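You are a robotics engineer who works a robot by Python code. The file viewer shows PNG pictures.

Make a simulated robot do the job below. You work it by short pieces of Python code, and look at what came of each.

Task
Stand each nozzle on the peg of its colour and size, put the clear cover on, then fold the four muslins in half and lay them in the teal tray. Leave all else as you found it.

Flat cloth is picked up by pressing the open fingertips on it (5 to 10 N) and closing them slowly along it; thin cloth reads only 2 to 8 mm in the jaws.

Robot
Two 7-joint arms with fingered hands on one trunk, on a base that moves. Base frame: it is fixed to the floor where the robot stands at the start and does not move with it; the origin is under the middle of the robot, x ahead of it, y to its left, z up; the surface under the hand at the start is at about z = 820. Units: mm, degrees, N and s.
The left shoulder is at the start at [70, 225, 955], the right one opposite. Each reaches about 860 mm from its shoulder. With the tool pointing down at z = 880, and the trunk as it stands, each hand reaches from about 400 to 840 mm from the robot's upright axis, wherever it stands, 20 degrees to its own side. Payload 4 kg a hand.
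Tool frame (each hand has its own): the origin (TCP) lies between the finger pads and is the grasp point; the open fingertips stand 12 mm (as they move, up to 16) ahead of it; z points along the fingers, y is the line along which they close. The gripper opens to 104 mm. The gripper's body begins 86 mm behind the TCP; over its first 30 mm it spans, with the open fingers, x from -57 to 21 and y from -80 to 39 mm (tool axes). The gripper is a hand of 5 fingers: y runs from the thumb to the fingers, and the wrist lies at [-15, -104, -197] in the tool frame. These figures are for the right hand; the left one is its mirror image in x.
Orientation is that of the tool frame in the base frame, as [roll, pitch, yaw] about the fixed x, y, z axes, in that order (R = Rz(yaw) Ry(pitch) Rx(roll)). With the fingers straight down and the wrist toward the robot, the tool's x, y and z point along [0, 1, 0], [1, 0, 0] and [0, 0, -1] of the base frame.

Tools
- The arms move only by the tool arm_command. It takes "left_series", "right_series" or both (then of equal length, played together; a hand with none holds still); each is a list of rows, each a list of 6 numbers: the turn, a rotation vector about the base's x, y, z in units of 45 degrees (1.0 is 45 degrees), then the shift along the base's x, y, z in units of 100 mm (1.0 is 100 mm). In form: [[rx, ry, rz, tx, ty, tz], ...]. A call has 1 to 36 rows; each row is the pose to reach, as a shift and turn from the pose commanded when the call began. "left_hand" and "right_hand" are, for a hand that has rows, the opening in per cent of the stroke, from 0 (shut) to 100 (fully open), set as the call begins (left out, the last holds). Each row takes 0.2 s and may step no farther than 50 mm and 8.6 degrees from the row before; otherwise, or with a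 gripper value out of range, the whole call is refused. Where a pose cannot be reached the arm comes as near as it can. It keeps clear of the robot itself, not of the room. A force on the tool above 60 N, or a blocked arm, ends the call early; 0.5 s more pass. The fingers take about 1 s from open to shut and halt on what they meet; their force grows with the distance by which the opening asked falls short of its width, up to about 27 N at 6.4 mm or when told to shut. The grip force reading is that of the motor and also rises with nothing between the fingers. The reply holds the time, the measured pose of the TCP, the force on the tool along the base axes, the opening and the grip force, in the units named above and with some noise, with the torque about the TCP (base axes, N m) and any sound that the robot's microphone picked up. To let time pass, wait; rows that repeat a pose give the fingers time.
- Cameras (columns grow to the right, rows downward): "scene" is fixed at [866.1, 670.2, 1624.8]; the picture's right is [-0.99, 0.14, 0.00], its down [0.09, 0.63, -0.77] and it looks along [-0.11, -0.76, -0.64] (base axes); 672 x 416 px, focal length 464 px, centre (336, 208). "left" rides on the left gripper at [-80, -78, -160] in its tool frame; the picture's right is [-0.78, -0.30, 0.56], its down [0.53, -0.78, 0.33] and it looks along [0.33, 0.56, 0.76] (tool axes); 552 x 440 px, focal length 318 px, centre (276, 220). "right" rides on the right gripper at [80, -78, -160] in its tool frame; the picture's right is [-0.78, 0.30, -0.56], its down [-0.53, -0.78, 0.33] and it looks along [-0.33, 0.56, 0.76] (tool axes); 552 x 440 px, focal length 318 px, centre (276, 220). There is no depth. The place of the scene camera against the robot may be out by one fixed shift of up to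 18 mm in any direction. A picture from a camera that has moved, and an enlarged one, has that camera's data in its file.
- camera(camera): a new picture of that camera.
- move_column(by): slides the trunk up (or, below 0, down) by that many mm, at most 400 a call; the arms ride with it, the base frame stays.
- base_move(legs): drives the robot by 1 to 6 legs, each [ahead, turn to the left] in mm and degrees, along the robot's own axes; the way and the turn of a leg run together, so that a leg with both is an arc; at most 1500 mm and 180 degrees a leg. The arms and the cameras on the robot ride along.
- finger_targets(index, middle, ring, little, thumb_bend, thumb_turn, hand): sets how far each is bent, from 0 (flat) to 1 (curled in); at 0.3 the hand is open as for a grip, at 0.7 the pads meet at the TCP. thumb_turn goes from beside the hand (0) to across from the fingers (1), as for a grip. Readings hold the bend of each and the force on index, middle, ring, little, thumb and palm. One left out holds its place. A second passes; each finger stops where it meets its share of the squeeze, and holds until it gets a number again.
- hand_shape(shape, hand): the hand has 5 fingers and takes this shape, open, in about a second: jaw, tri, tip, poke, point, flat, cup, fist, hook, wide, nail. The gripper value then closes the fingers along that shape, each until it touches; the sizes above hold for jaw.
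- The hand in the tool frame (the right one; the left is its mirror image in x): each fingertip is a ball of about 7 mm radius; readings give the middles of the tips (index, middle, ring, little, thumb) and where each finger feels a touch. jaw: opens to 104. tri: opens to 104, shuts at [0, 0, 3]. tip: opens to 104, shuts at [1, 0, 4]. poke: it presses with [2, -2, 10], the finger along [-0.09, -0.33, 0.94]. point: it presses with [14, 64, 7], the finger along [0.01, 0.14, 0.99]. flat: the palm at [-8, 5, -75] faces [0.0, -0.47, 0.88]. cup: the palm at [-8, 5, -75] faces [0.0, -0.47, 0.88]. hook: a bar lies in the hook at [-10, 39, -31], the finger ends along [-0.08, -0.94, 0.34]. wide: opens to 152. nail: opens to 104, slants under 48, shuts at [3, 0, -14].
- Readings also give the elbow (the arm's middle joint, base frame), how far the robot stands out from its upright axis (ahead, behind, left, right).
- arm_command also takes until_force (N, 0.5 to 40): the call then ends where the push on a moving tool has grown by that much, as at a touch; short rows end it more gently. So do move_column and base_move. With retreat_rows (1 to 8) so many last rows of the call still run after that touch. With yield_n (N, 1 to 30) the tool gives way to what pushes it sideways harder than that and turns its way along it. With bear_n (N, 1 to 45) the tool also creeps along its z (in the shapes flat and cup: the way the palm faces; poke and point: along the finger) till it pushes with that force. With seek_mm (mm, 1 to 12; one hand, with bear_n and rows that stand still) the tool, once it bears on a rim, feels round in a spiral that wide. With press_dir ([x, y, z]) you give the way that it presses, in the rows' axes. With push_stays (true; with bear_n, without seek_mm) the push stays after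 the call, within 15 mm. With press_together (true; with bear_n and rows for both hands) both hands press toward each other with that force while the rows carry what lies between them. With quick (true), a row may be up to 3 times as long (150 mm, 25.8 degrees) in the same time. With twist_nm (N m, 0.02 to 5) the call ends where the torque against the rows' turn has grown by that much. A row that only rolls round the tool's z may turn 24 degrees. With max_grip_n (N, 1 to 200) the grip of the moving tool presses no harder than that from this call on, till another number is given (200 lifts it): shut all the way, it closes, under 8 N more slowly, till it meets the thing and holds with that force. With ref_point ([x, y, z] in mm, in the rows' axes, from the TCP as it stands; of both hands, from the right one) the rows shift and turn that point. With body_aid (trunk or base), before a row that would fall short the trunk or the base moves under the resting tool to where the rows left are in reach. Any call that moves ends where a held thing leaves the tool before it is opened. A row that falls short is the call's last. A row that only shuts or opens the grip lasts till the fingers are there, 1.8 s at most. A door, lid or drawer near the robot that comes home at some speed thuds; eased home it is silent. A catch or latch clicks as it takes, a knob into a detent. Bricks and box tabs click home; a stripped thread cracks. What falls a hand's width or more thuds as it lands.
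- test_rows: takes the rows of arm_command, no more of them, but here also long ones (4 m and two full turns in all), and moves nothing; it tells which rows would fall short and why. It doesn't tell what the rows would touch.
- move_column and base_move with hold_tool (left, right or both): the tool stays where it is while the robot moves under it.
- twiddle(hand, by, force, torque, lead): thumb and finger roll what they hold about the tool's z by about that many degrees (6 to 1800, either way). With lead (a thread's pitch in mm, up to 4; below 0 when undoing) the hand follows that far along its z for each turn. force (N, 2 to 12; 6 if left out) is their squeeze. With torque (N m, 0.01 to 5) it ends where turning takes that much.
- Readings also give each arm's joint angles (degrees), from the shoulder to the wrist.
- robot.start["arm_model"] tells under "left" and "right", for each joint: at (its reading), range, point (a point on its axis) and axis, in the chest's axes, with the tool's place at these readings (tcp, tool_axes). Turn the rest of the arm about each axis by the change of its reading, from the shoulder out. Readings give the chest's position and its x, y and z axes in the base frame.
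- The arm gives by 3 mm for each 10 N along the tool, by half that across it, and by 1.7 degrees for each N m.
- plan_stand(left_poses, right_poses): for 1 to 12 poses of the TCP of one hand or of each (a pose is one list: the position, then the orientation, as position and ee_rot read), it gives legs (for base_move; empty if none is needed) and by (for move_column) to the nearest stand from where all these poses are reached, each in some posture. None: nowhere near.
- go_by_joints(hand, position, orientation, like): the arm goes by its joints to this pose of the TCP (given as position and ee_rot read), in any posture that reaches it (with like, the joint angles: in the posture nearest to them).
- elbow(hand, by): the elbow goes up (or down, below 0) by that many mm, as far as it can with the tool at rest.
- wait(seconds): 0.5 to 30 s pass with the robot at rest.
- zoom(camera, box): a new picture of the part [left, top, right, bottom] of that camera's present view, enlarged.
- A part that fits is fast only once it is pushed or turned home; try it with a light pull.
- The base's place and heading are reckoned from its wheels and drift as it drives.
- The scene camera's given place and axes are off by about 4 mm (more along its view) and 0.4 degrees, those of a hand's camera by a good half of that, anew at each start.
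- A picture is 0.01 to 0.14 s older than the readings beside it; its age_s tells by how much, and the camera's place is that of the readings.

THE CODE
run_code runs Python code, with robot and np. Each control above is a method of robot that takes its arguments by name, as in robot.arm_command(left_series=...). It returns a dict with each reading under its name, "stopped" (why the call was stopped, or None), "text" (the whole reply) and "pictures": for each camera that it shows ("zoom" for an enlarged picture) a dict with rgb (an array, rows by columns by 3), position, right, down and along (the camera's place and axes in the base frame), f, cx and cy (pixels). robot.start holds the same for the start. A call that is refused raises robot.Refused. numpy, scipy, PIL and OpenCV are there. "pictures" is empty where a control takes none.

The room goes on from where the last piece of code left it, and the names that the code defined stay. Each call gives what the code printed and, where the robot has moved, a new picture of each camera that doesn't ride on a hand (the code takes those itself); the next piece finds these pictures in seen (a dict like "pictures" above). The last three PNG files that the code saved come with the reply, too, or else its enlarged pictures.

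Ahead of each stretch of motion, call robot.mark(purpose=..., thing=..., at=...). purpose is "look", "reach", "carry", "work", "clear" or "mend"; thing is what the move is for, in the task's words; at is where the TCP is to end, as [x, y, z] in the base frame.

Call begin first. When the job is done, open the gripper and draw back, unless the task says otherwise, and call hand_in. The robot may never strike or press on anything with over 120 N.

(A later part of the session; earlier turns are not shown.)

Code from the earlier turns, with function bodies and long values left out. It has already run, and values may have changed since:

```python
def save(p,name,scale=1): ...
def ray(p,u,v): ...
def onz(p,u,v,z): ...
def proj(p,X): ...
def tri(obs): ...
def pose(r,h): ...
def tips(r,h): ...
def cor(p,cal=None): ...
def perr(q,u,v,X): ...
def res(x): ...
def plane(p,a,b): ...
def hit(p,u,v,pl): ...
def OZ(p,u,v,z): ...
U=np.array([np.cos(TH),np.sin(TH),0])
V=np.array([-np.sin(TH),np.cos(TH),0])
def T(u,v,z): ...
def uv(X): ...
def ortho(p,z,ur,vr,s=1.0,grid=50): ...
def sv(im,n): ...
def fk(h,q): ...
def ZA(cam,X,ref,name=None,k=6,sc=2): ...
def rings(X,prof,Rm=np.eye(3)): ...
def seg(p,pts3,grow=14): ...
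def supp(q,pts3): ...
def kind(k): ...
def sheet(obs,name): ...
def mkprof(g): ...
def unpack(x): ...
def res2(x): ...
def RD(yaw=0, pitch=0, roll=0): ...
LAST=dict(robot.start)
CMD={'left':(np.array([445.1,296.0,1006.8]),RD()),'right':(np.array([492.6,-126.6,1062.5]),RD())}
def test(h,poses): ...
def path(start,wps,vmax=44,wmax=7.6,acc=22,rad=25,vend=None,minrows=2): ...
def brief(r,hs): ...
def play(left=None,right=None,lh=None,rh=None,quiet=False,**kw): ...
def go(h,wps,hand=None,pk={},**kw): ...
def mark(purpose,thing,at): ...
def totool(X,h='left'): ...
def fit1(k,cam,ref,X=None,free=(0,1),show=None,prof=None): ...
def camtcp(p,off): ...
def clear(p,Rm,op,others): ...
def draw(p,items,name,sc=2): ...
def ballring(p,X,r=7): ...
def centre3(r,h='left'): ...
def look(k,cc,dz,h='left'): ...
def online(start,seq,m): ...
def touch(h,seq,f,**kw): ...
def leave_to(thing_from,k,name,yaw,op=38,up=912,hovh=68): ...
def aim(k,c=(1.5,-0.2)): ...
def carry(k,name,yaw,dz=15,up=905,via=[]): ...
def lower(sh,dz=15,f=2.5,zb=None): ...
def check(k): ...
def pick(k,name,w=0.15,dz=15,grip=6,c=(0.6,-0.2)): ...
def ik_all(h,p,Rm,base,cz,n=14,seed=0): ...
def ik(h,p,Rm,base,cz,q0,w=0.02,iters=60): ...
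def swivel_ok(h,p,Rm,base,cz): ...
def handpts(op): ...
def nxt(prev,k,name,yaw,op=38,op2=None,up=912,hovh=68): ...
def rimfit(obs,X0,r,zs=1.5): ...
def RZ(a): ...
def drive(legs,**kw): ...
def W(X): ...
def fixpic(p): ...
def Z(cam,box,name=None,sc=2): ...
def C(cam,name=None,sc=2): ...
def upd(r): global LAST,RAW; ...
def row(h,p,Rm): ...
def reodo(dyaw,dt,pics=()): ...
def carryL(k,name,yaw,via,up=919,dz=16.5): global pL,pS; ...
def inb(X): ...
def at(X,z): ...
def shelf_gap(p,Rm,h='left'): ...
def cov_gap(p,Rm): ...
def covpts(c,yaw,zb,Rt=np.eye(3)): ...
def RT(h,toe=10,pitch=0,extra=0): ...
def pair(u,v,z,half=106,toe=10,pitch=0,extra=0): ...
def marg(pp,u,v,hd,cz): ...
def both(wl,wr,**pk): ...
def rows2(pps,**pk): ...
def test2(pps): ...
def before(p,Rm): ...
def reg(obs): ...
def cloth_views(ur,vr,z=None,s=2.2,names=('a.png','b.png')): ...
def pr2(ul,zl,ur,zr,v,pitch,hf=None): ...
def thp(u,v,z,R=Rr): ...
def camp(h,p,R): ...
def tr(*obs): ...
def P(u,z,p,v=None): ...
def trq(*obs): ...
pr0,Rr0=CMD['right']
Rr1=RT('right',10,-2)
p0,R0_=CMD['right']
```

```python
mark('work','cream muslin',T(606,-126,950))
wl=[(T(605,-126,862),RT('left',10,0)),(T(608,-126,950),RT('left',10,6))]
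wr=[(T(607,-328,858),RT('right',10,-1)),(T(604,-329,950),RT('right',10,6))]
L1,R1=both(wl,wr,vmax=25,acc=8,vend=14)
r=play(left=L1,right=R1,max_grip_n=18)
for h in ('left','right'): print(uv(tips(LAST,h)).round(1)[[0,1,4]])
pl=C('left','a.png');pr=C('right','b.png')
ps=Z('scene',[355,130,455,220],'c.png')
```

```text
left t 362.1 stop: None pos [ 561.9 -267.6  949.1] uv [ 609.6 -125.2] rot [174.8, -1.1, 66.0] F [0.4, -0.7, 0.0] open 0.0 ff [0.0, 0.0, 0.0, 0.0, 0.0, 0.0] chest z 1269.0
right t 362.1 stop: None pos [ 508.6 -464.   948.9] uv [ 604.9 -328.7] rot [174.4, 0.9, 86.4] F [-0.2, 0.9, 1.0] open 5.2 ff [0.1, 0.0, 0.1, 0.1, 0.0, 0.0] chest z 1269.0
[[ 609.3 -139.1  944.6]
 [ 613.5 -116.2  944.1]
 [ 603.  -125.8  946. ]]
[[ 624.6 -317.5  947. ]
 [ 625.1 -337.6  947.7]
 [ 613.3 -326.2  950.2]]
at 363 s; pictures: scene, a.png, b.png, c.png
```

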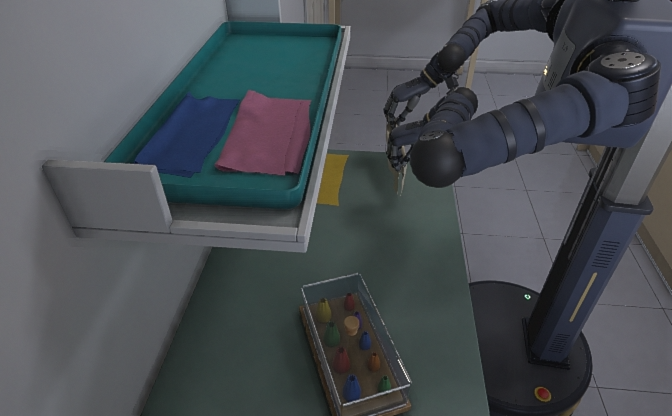

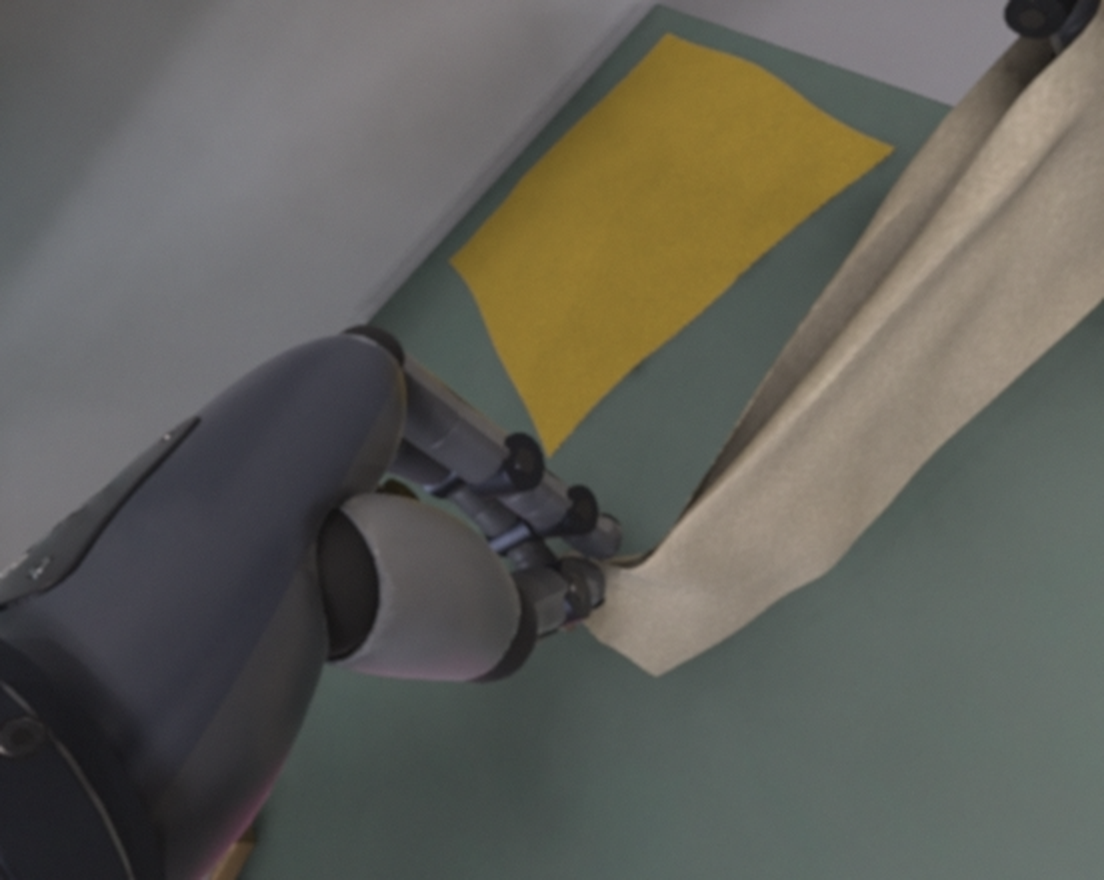

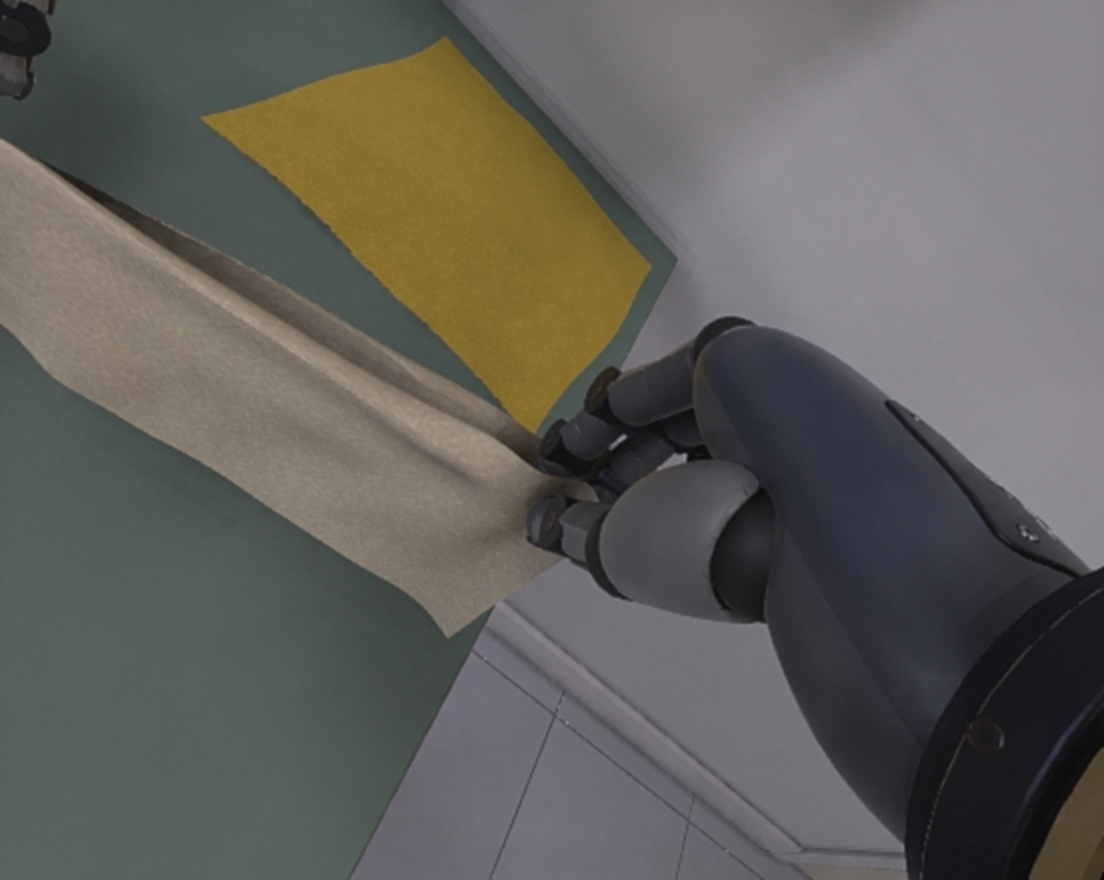

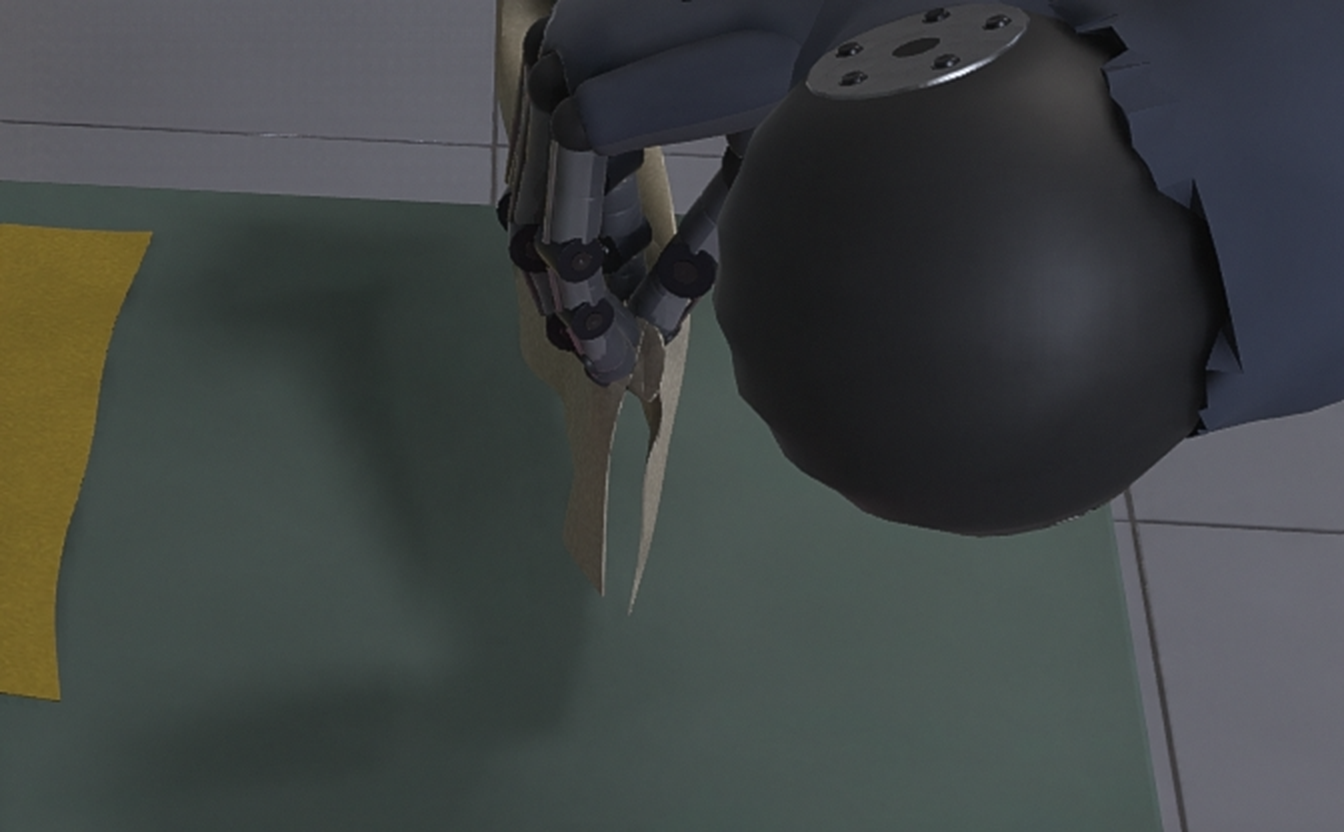

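```python
print('L near',tr((pl,657,677),(ps,630,612)), 'L far',[uv(hit(ps,603/2,596/2,(V,v))).round() for v in (-100,-110,-120)])
print('R near',[uv(hit(pr,448/2,637/2,(U,u))).round() for u in (600,612,624)])
print('mid',tr((pl,825,575),(pr,50,375)))
vC=-98
def P2(u,z,p,v=None,du=-14): return pr2(u,z,u+du,z,vC if v is None else v,p,101.5)
pps=[P2(655,1150,8,-170),P2(680,1372,6),P2(742,1345,4),P2(800,1318,4),P2(845,1296,6),P2(880,1272,12),P2(960,1256,24),P2(1026,1233,35)]
test2(pps)
print(min(shelf_gap(*p,'left') for p in rows2(pps[:3],rad=50)[0]))
```

```text
L near (array([ 600.1, -102.9,  860. ]), [0.0, 0.0]) L far [array([ 608., -100.,  867.]), array([ 608., -110.,  860.]), array([ 607., -120.,  852.])]
R near [array([ 600., -342.,  870.]), array([ 612., -351.,  843.]), array([ 624., -361.,  817.])]
mid (array([ 590.8, -178.5,  860.6]), [0.8, 0.8])
every row is in reach
42.908614584881775
at 366 s; pictures: scene
```

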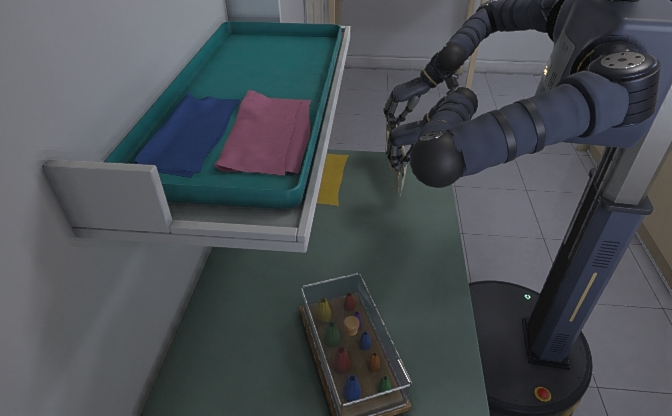

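```python
mark('carry','cream muslin',T(1026,vC+101,1233))
pps=[P2(650,1140,8,-170),P2(672,1338,5,-104),P2(745,1316,4)]
L1,R1=rows2(pps,rad=50,vmax=40,acc=14,vend=20)
L0=CMD['left'];R0c=CMD['right']
CMD['left'],CMD['right']=L1[-1],R1[-1]
L2,R2=rows2([P2(800,1300,4),P2(842,1284,5),P2(866,1266,8),P2(905,1256,14)],rad=20,vmax=20,acc=28,vend=12)
CMD['left'],CMD['right']=L0,R0c
print(len(L1),len(L2),min(shelf_gap(*p,'left') for p in L1))
r=play(left=L1+L2,right=R1+R2)
print(uv(LAST['left_elbow']),uv(LAST['right_elbow']))
cloth_views((770,980),(-250,70),z=1206,s=2.1)
pr=C('right','b.png')
ps=Z('scene',[200,0,360,130],'c.png')
```

```text
15 10 47.44948362631399
!! off by right [ 1.7  2.1 -2.6]
left t 371.6 stop: None pos [ 879.9 -211.6 1254.1] uv [905.    5.3] rot [166.9, -2.4, 66.3] F [-0.1, -0.5, 0.3] open 0.0 ff [0.1, 0.1, 0.0, 0.0, 0.0, 0.0] chest z 1270.9
right t 371.6 stop: None pos [ 819.  -405.  1253.4] uv [ 892.2 -197. ] rot [166.6, 2.4, 86.2] F [-0.6, 0.4, 0.6] open 5.1 ff [0.1, 0.1, 0.0, 0.0, 0.0, 0.0] chest z 1270.9
[ 559.6  243.2 1315.2] [ 541.2 -437.2 1309.8]
at 373 s; pictures: scene, a.png, b.png, c.png
```

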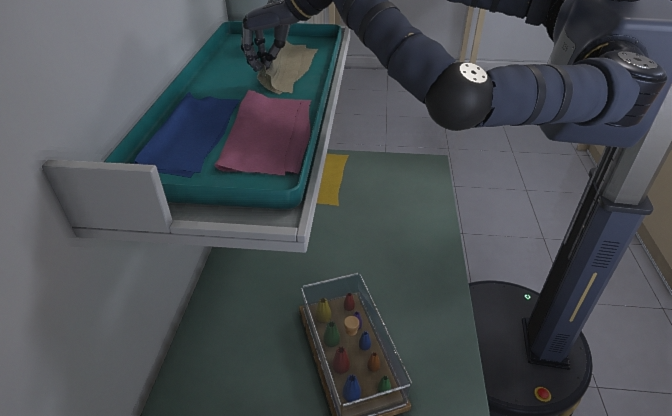

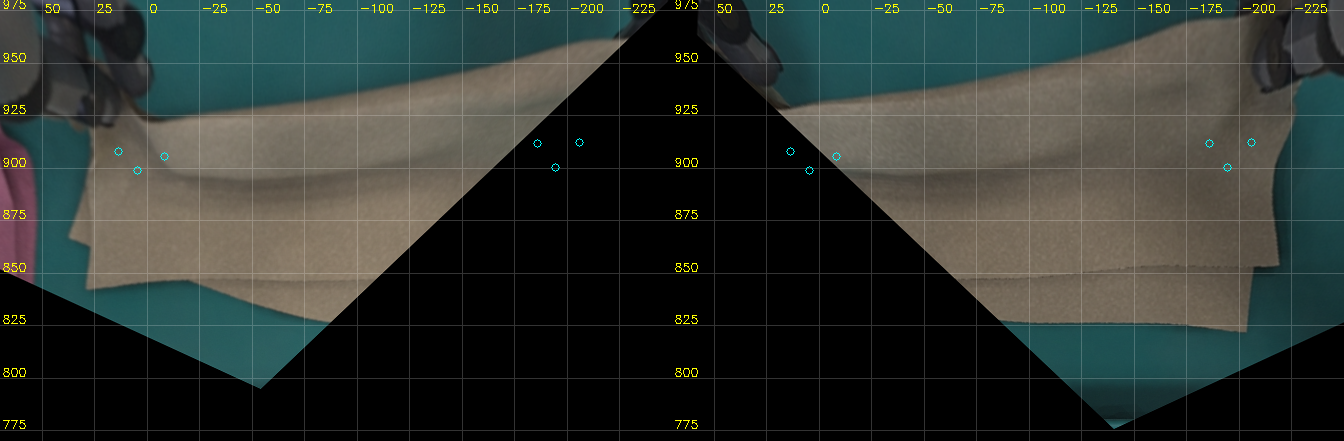

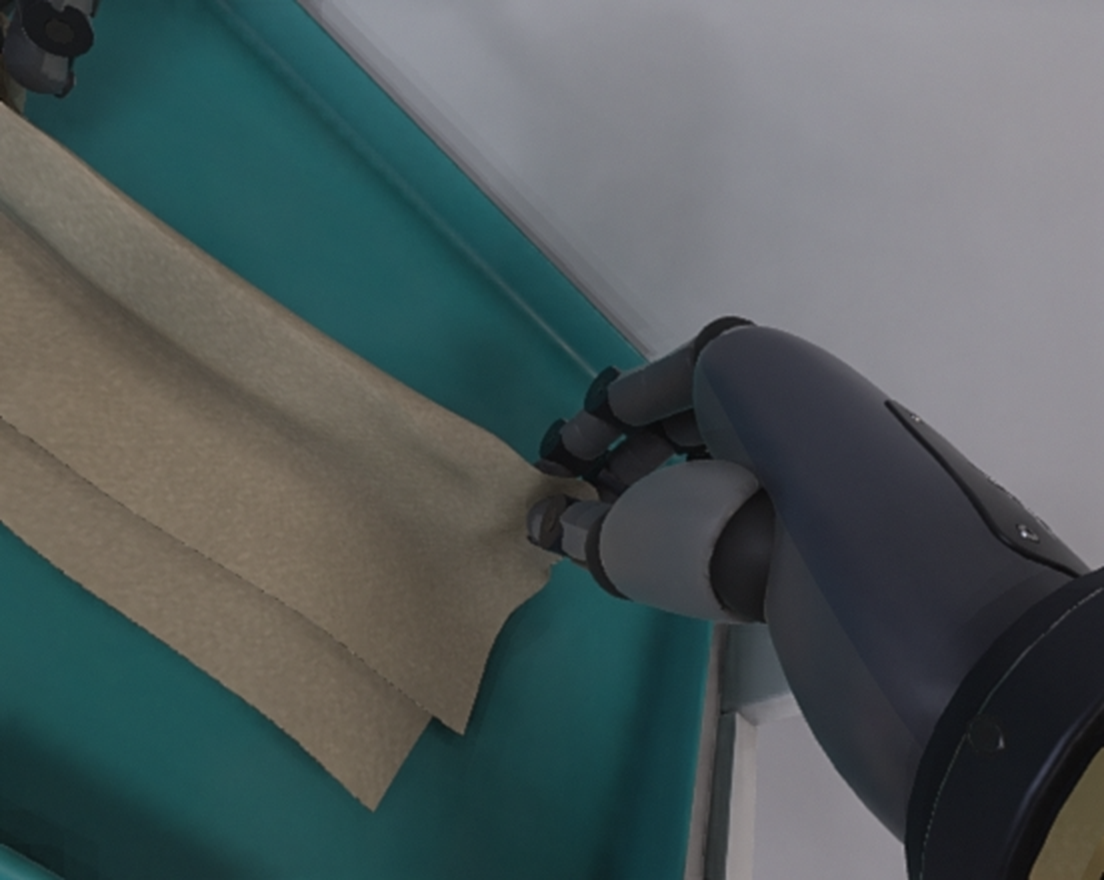

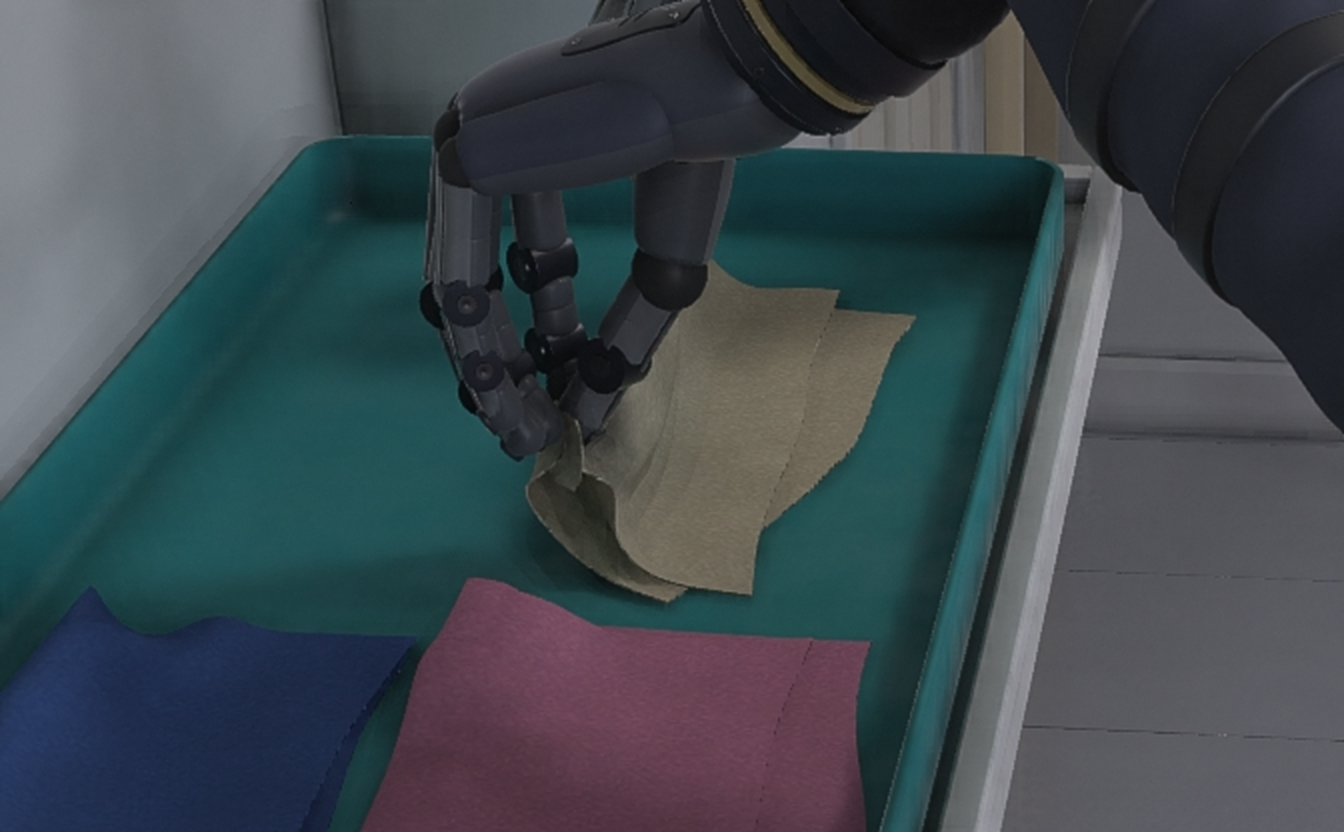

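```python
mark('mend','cream muslin',T(814,vC+101,1270))
def Q(ul,zl,ur,zr,p,v=None): return pr2(ul,zl,ur-14,zr,vC if v is None else v,p,101.5)
L1,R1=rows2([Q(855,1256,866,1266,7),Q(830,1262,832,1286,3),Q(816,1269,804,1290,0)],rad=15,vmax=16,acc=10,vend=6)
r=play(left=L1,right=R1)
cloth_views((770,980),(-250,70),z=1206,s=2.1)
pr=C('right','b.png')
ps=Z('scene',[240,0,360,110],'c.png')
```

```text
left t 374.9 stop: None pos [ 792.1 -192.2 1267.7] uv [815.1   3.1] rot [-179.8, 0.2, 66.1] F [0.6, -1.5, 0.3] open 0.0 ff [0.1, 0.0, 0.0, 0.0, 0.1, 0.0] chest z 1270.5
right t 374.9 stop: None pos [ 720.7 -383.  1287.9] uv [ 791.5 -199.2] rot [179.9, 0.2, 86.2] F [0.4, 1.2, 0.3] open 5.1 ff [0.0, 0.0, 0.1, 0.0, 0.1, 0.0] chest z 1270.5
at 376 s; pictures: scene, a.png, b.png, c.png
```

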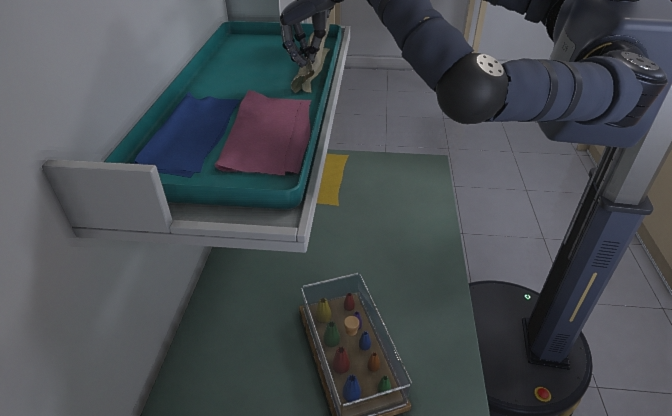

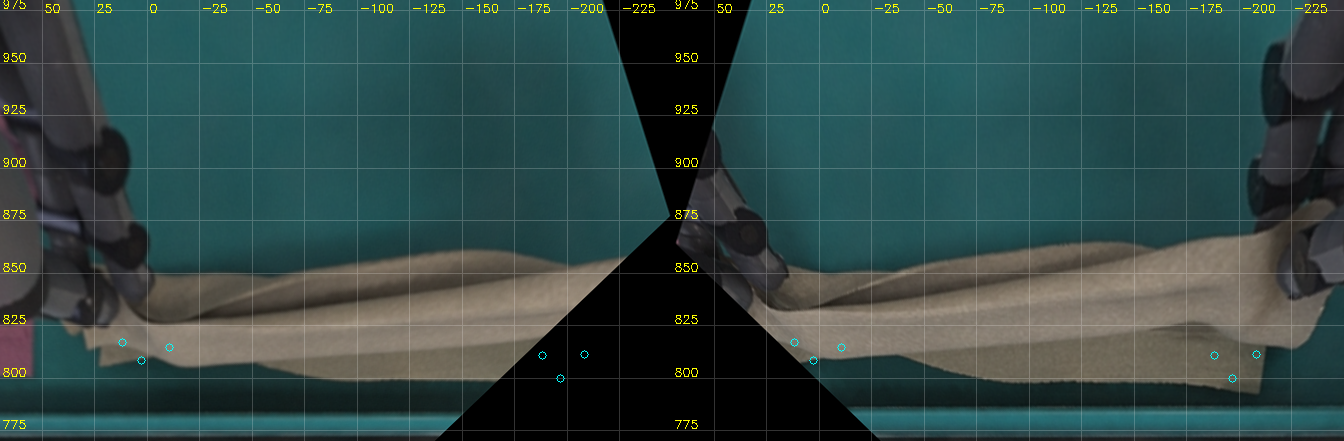

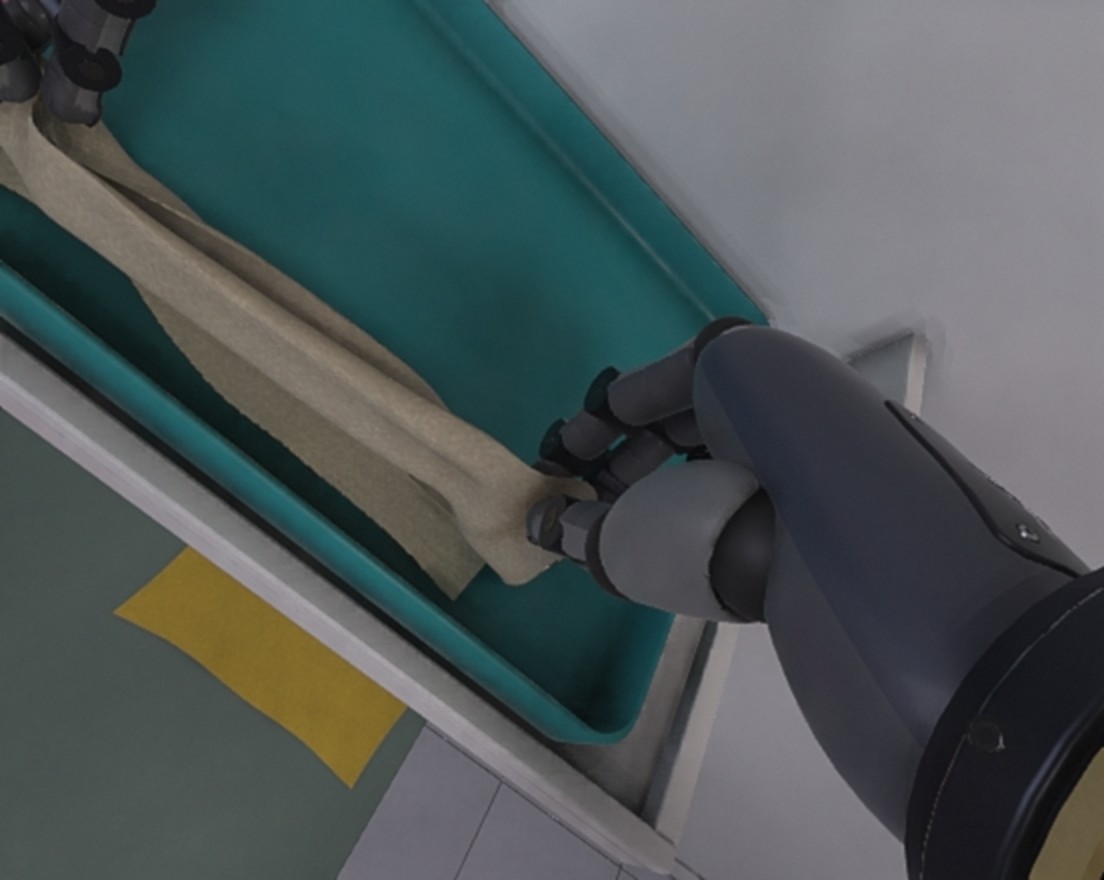

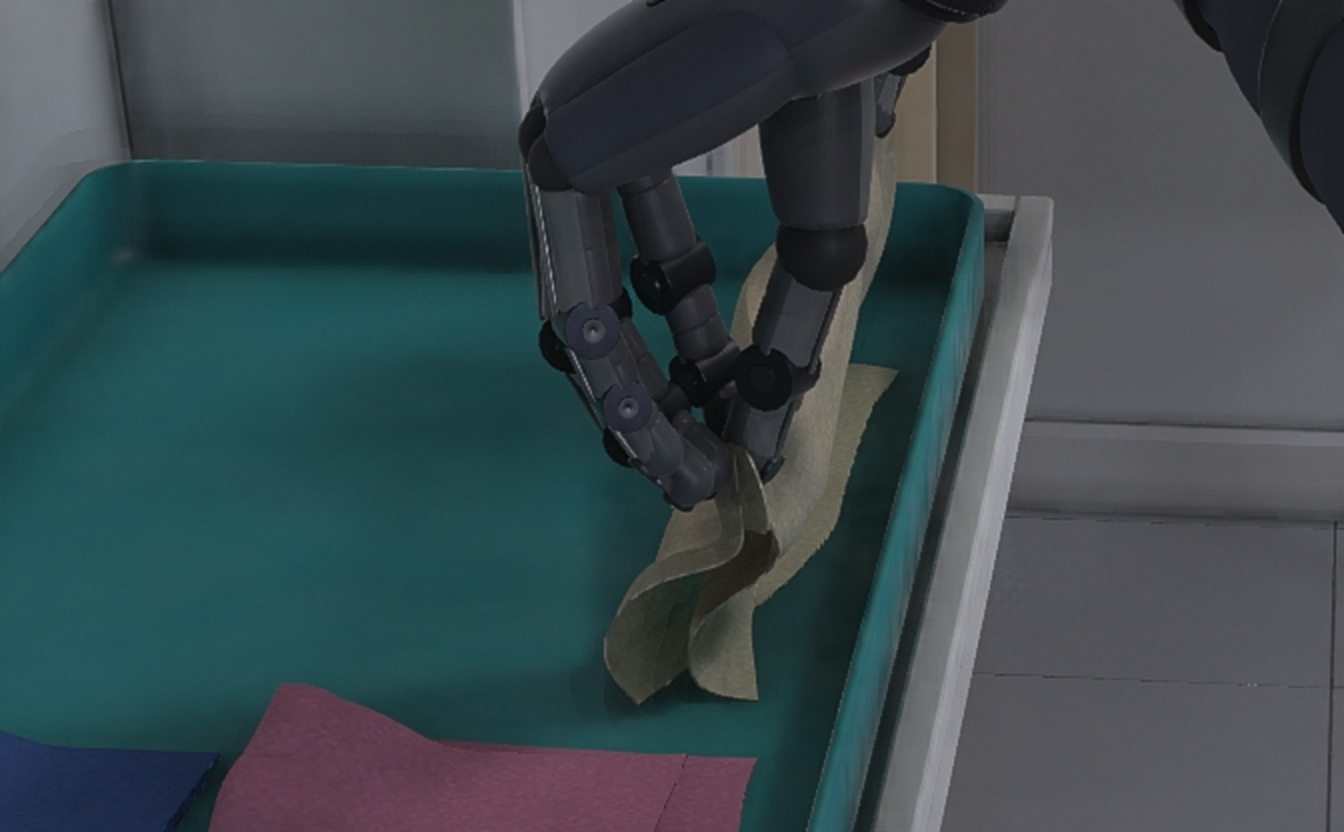

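```python
def Q2(ul,zl,pl_,ur,zr,pr_,v=None):
    v=vC if v is None else v
    return {'left':(T(ul,v+101.5,zl),RT('left',10,pl_)),'right':(T(ur-14,v-101.5,zr),RT('right',10,pr_))}
test2([Q2(792,1297,-10,784,1292,0),Q2(830,1272,-18,825,1272,4),Q2(866,1232,-24,860,1232,6)])
L1,R1=rows2([Q2(806,1298,-6,794,1294,0),Q2(792,1297,-10,784,1292,0)],rad=10,vmax=16,acc=10,vend=6)
r=play(left=L1,right=R1)
cloth_views((770,980),(-250,70),z=1206,s=2.1)
pr=C('right','b.png')
ps=Z('scene',[250,0,360,110],'c.png')
```

```text
every row is in reach
left t 380.2 stop: None pos [ 769.3 -186.5 1296.3] uv [791.6   3.2] rot [-169.6, 1.8, 65.9] F [0.1, -0.4, -0.6] open 0.0 ff [0.0, 0.1, 0.0, 0.0, 0.0, 0.0] chest z 1270.5
right t 380.2 stop: None pos [ 701.7 -377.1 1290.4] uv [ 771.6 -198. ] rot [179.9, 0.2, 86.2] F [-0.8, -0.2, -0.2] open 5.1 ff [0.0, 0.0, 0.0, 0.1, 0.0, 0.0] chest z 1270.5
at 380 s; pictures: scene, a.png, b.png, c.png
```

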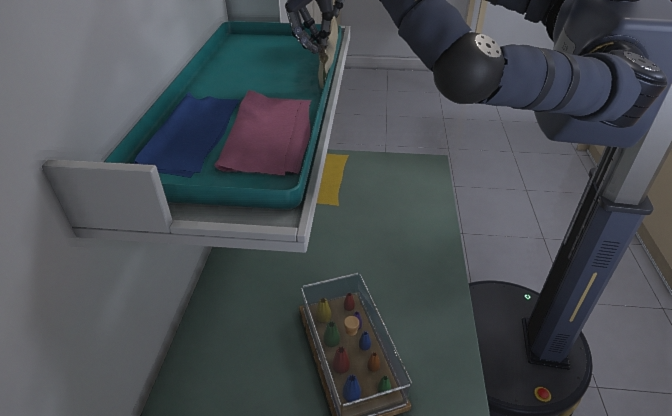

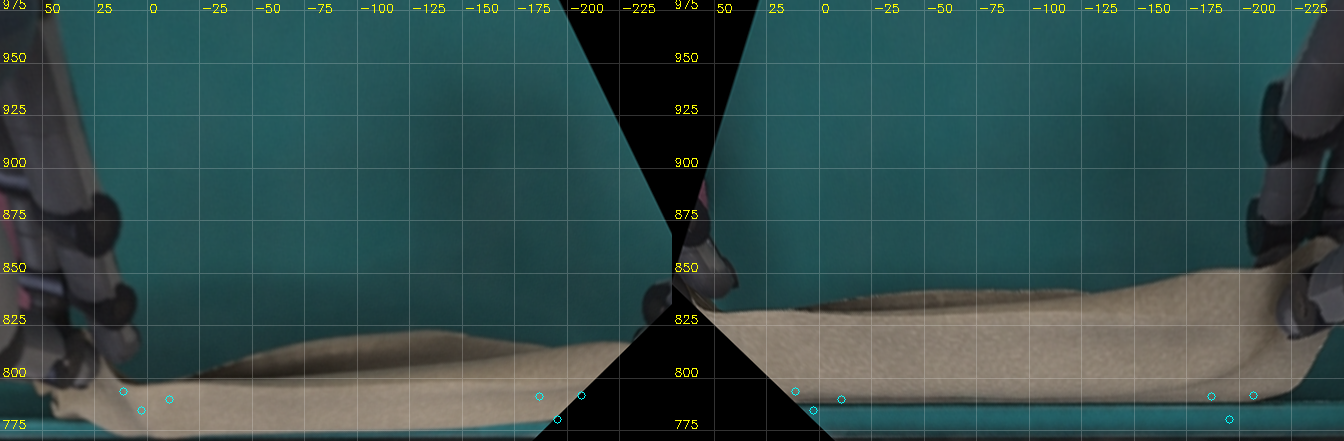

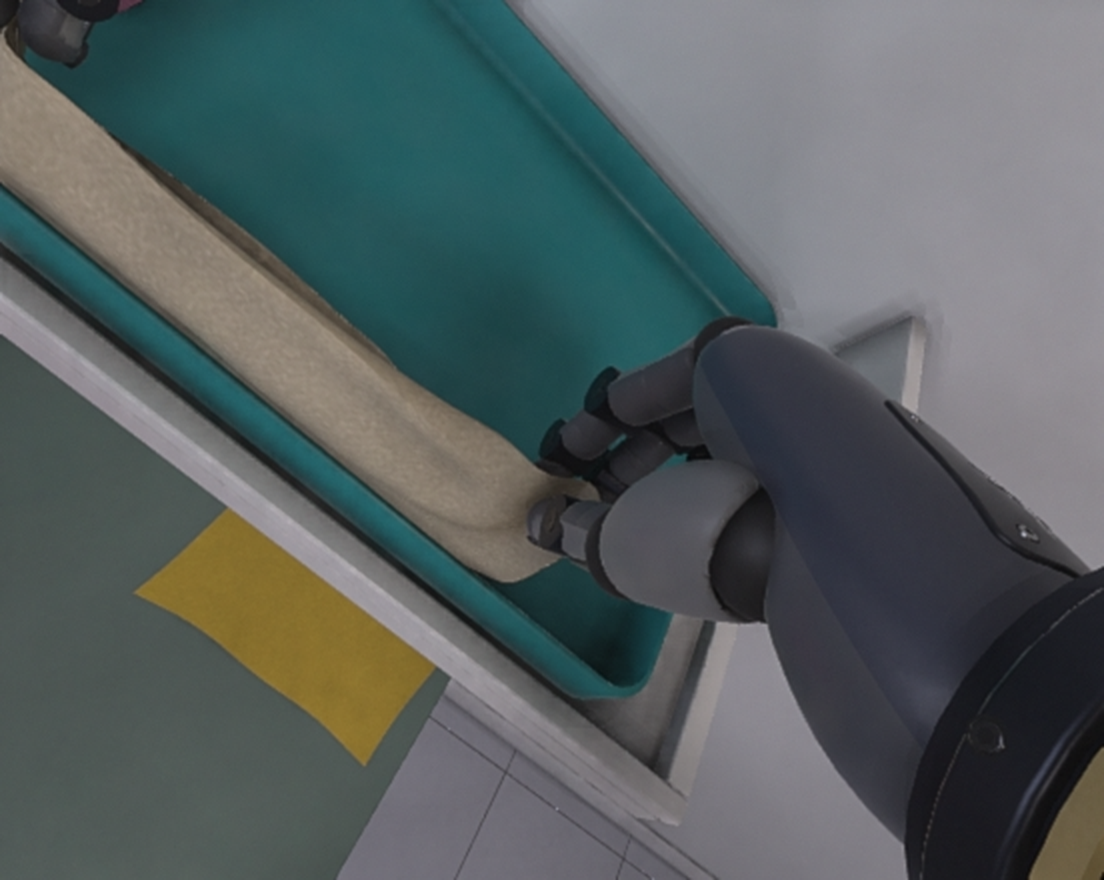

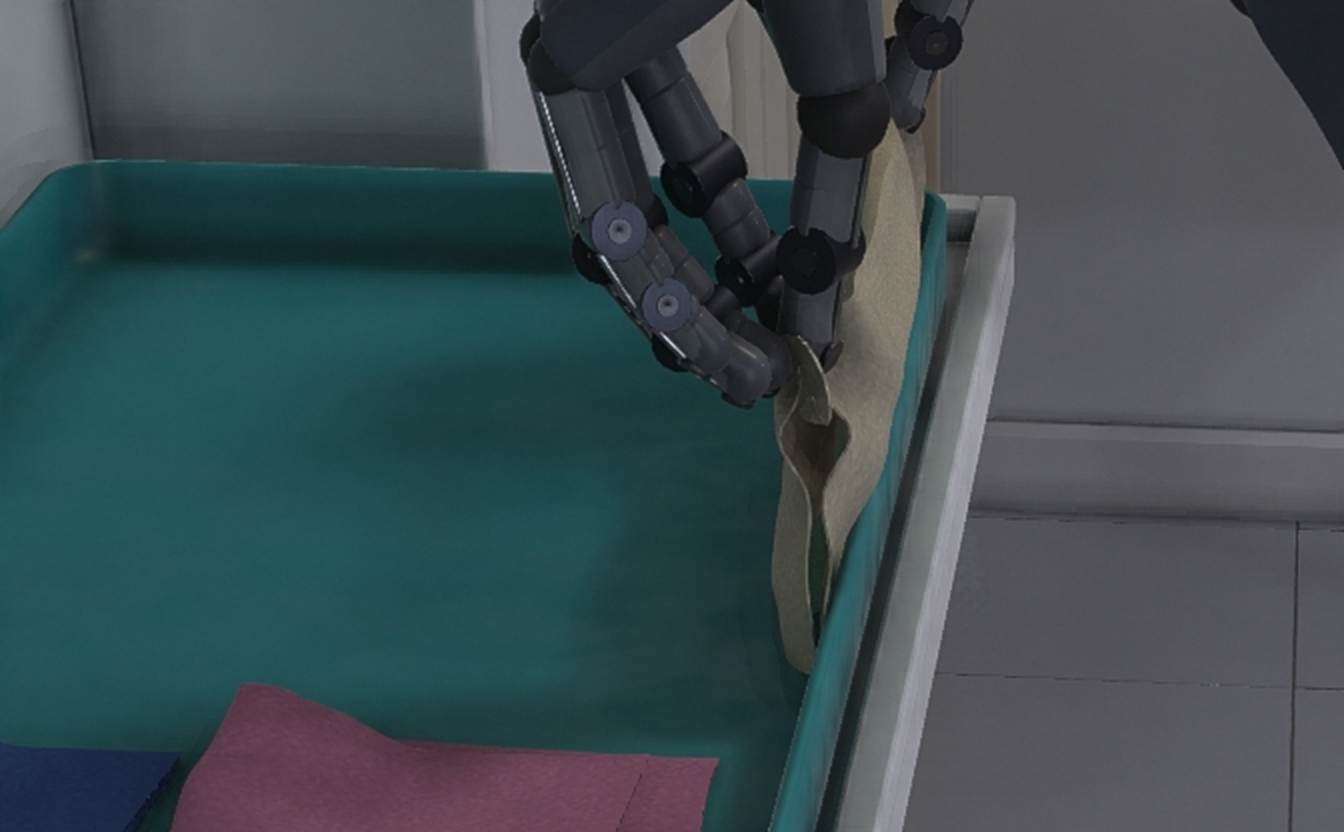

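```python
mark('carry','cream muslin',T(866,vC+101,1232))
r=play(left=[Q2(792,1298,-10,784,1300,0)['left']]*2,right=[Q2(792,1298,-10,784,1300,0)['right'],Q2(792,1298,-10,784,1305,0)['right']],quiet=True)
L1,R1=rows2([Q2(800,1290,-12,790,1290,0),Q2(816,1280,-15,804,1281,2),Q2(836,1266,-19,826,1268,4),Q2(852,1250,-22,844,1252,5)],rad=10,vmax=14,acc=8,vend=6)
r=play(left=L1,right=R1)
cloth_views((760,980),(-250,70),z=1206,s=2.1)
pr=C('right','b.png')
ps=Z('scene',[240,0,360,110],'c.png')
```

```text
!! off by left [-1.1  1.7 -2.4]
left t 383.3 stop: None pos [ 826.9 -199.  1247.6] uv [850.5   4.9] rot [-158.1, 3.6, 66.8] F [0.4, 0.2, 1.0] open 0.0 ff [0.0, 0.0, 0.0, 0.0, 0.1, 0.0] chest z 1271.4
right t 383.3 stop: None pos [ 757.6 -390.3 1250.6] uv [ 829.  -197.5] rot [175.4, 0.7, 86.1] F [0.6, 0.4, -0.6] open 5.1 ff [0.0, 0.0, 0.1, 0.1, 0.0, 0.0] chest z 1271.4
at 383 s; pictures: scene, a.png, b.png, c.png
```

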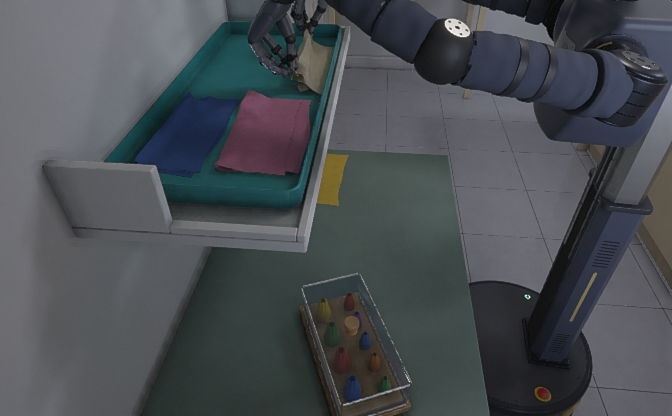

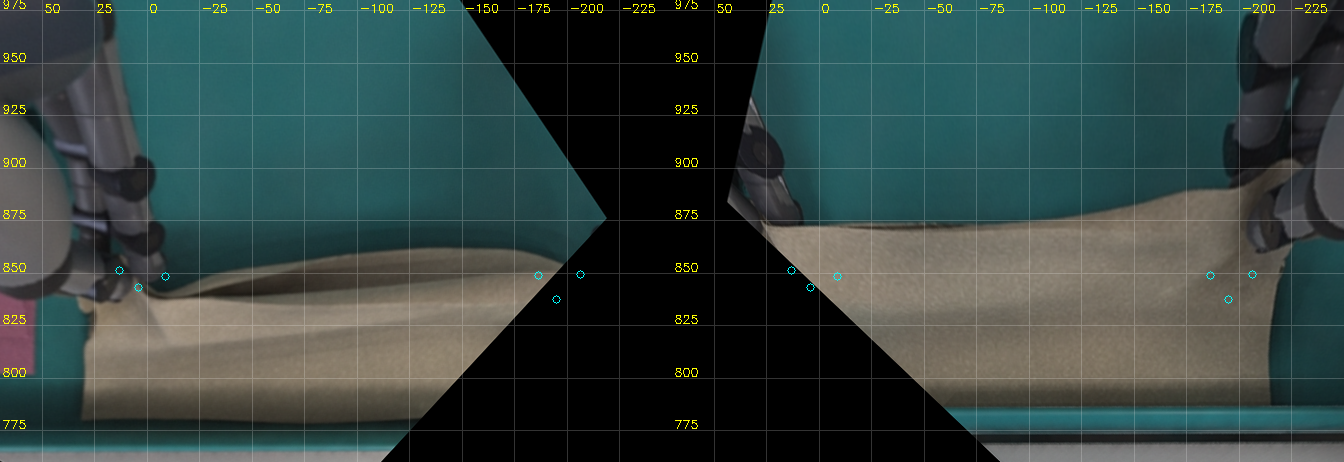

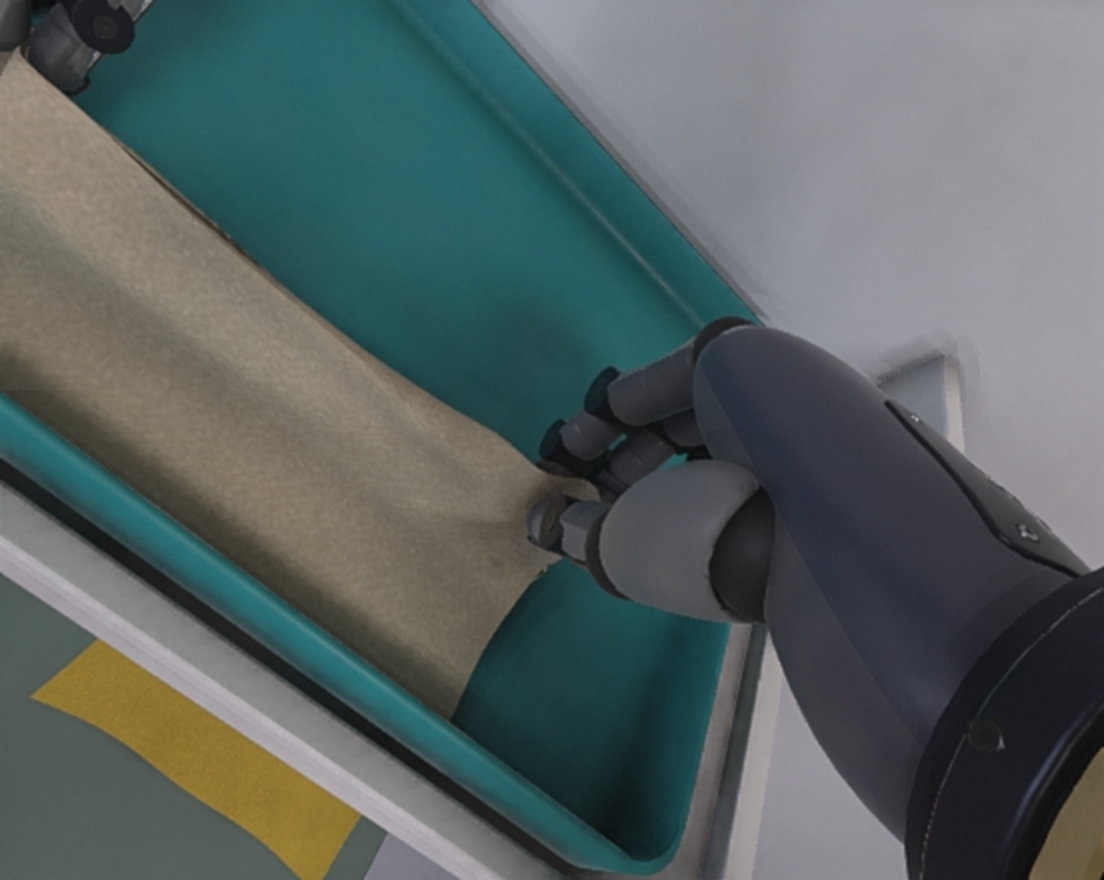

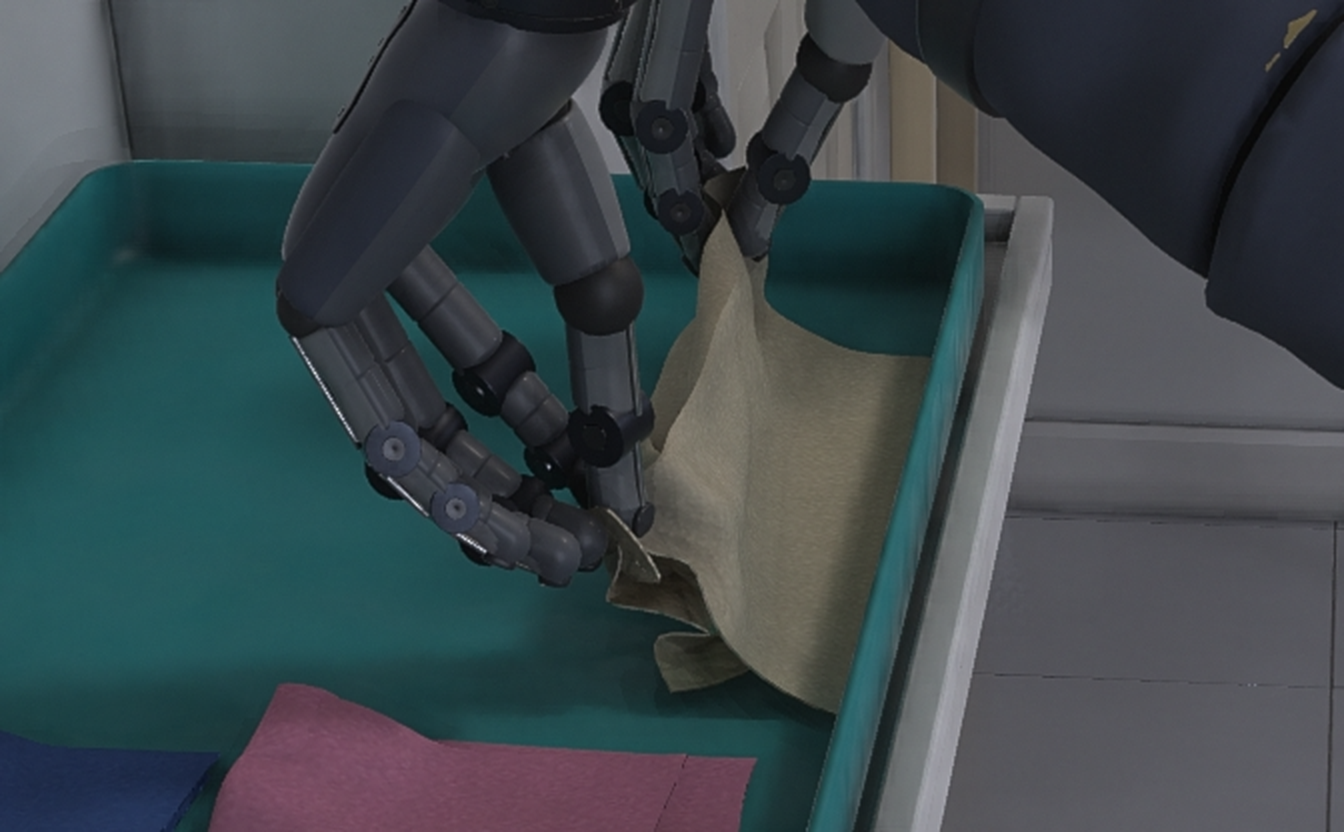

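```python
mark('mend','cream muslin',T(850,vC+101,1230))
def Q3(ul,zl,pl_,ur,zr,pr_,dv=0):
    q=Q2(ul,zl,pl_,ur,zr,pr_);q['left']=(q['left'][0]+dv*V,q['left'][1]);return q
L1,R1=rows2([Q3(825,1280,-18,832,1263,4,-1),Q3(794,1298,-14,815,1274,3,-3),Q3(788,1284,-12,812,1274,3,-2),Q3(790,1268,-10,812,1273,3,-1)],rad=8,vmax=16,acc=10,vend=6)
r=play(left=L1,right=R1)
pl=C('left','a.png')
ps=Z('scene',[270,30,350,110],'c.png')
```

```text
left t 385.4 stop: None pos [ 767.4 -187.5 1267.7] uv [790.    1.8] rot [-169.5, 1.5, 66.2] F [-0.7, -1.4, -0.2] open 0.0 ff [0.1, 0.0, 0.1, 0.0, 0.0, 0.0] chest z 1268.5
right t 385.4 stop: None pos [ 727.2 -383.5 1271.3] uv [ 797.9 -198.1] rot [177.2, 0.5, 86.3] F [0.4, 1.5, -0.6] open 5.1 ff [0.0, 0.0, 0.0, 0.0, 0.1, 0.0] chest z 1268.5
at 386 s; pictures: scene, a.png, c.png
```

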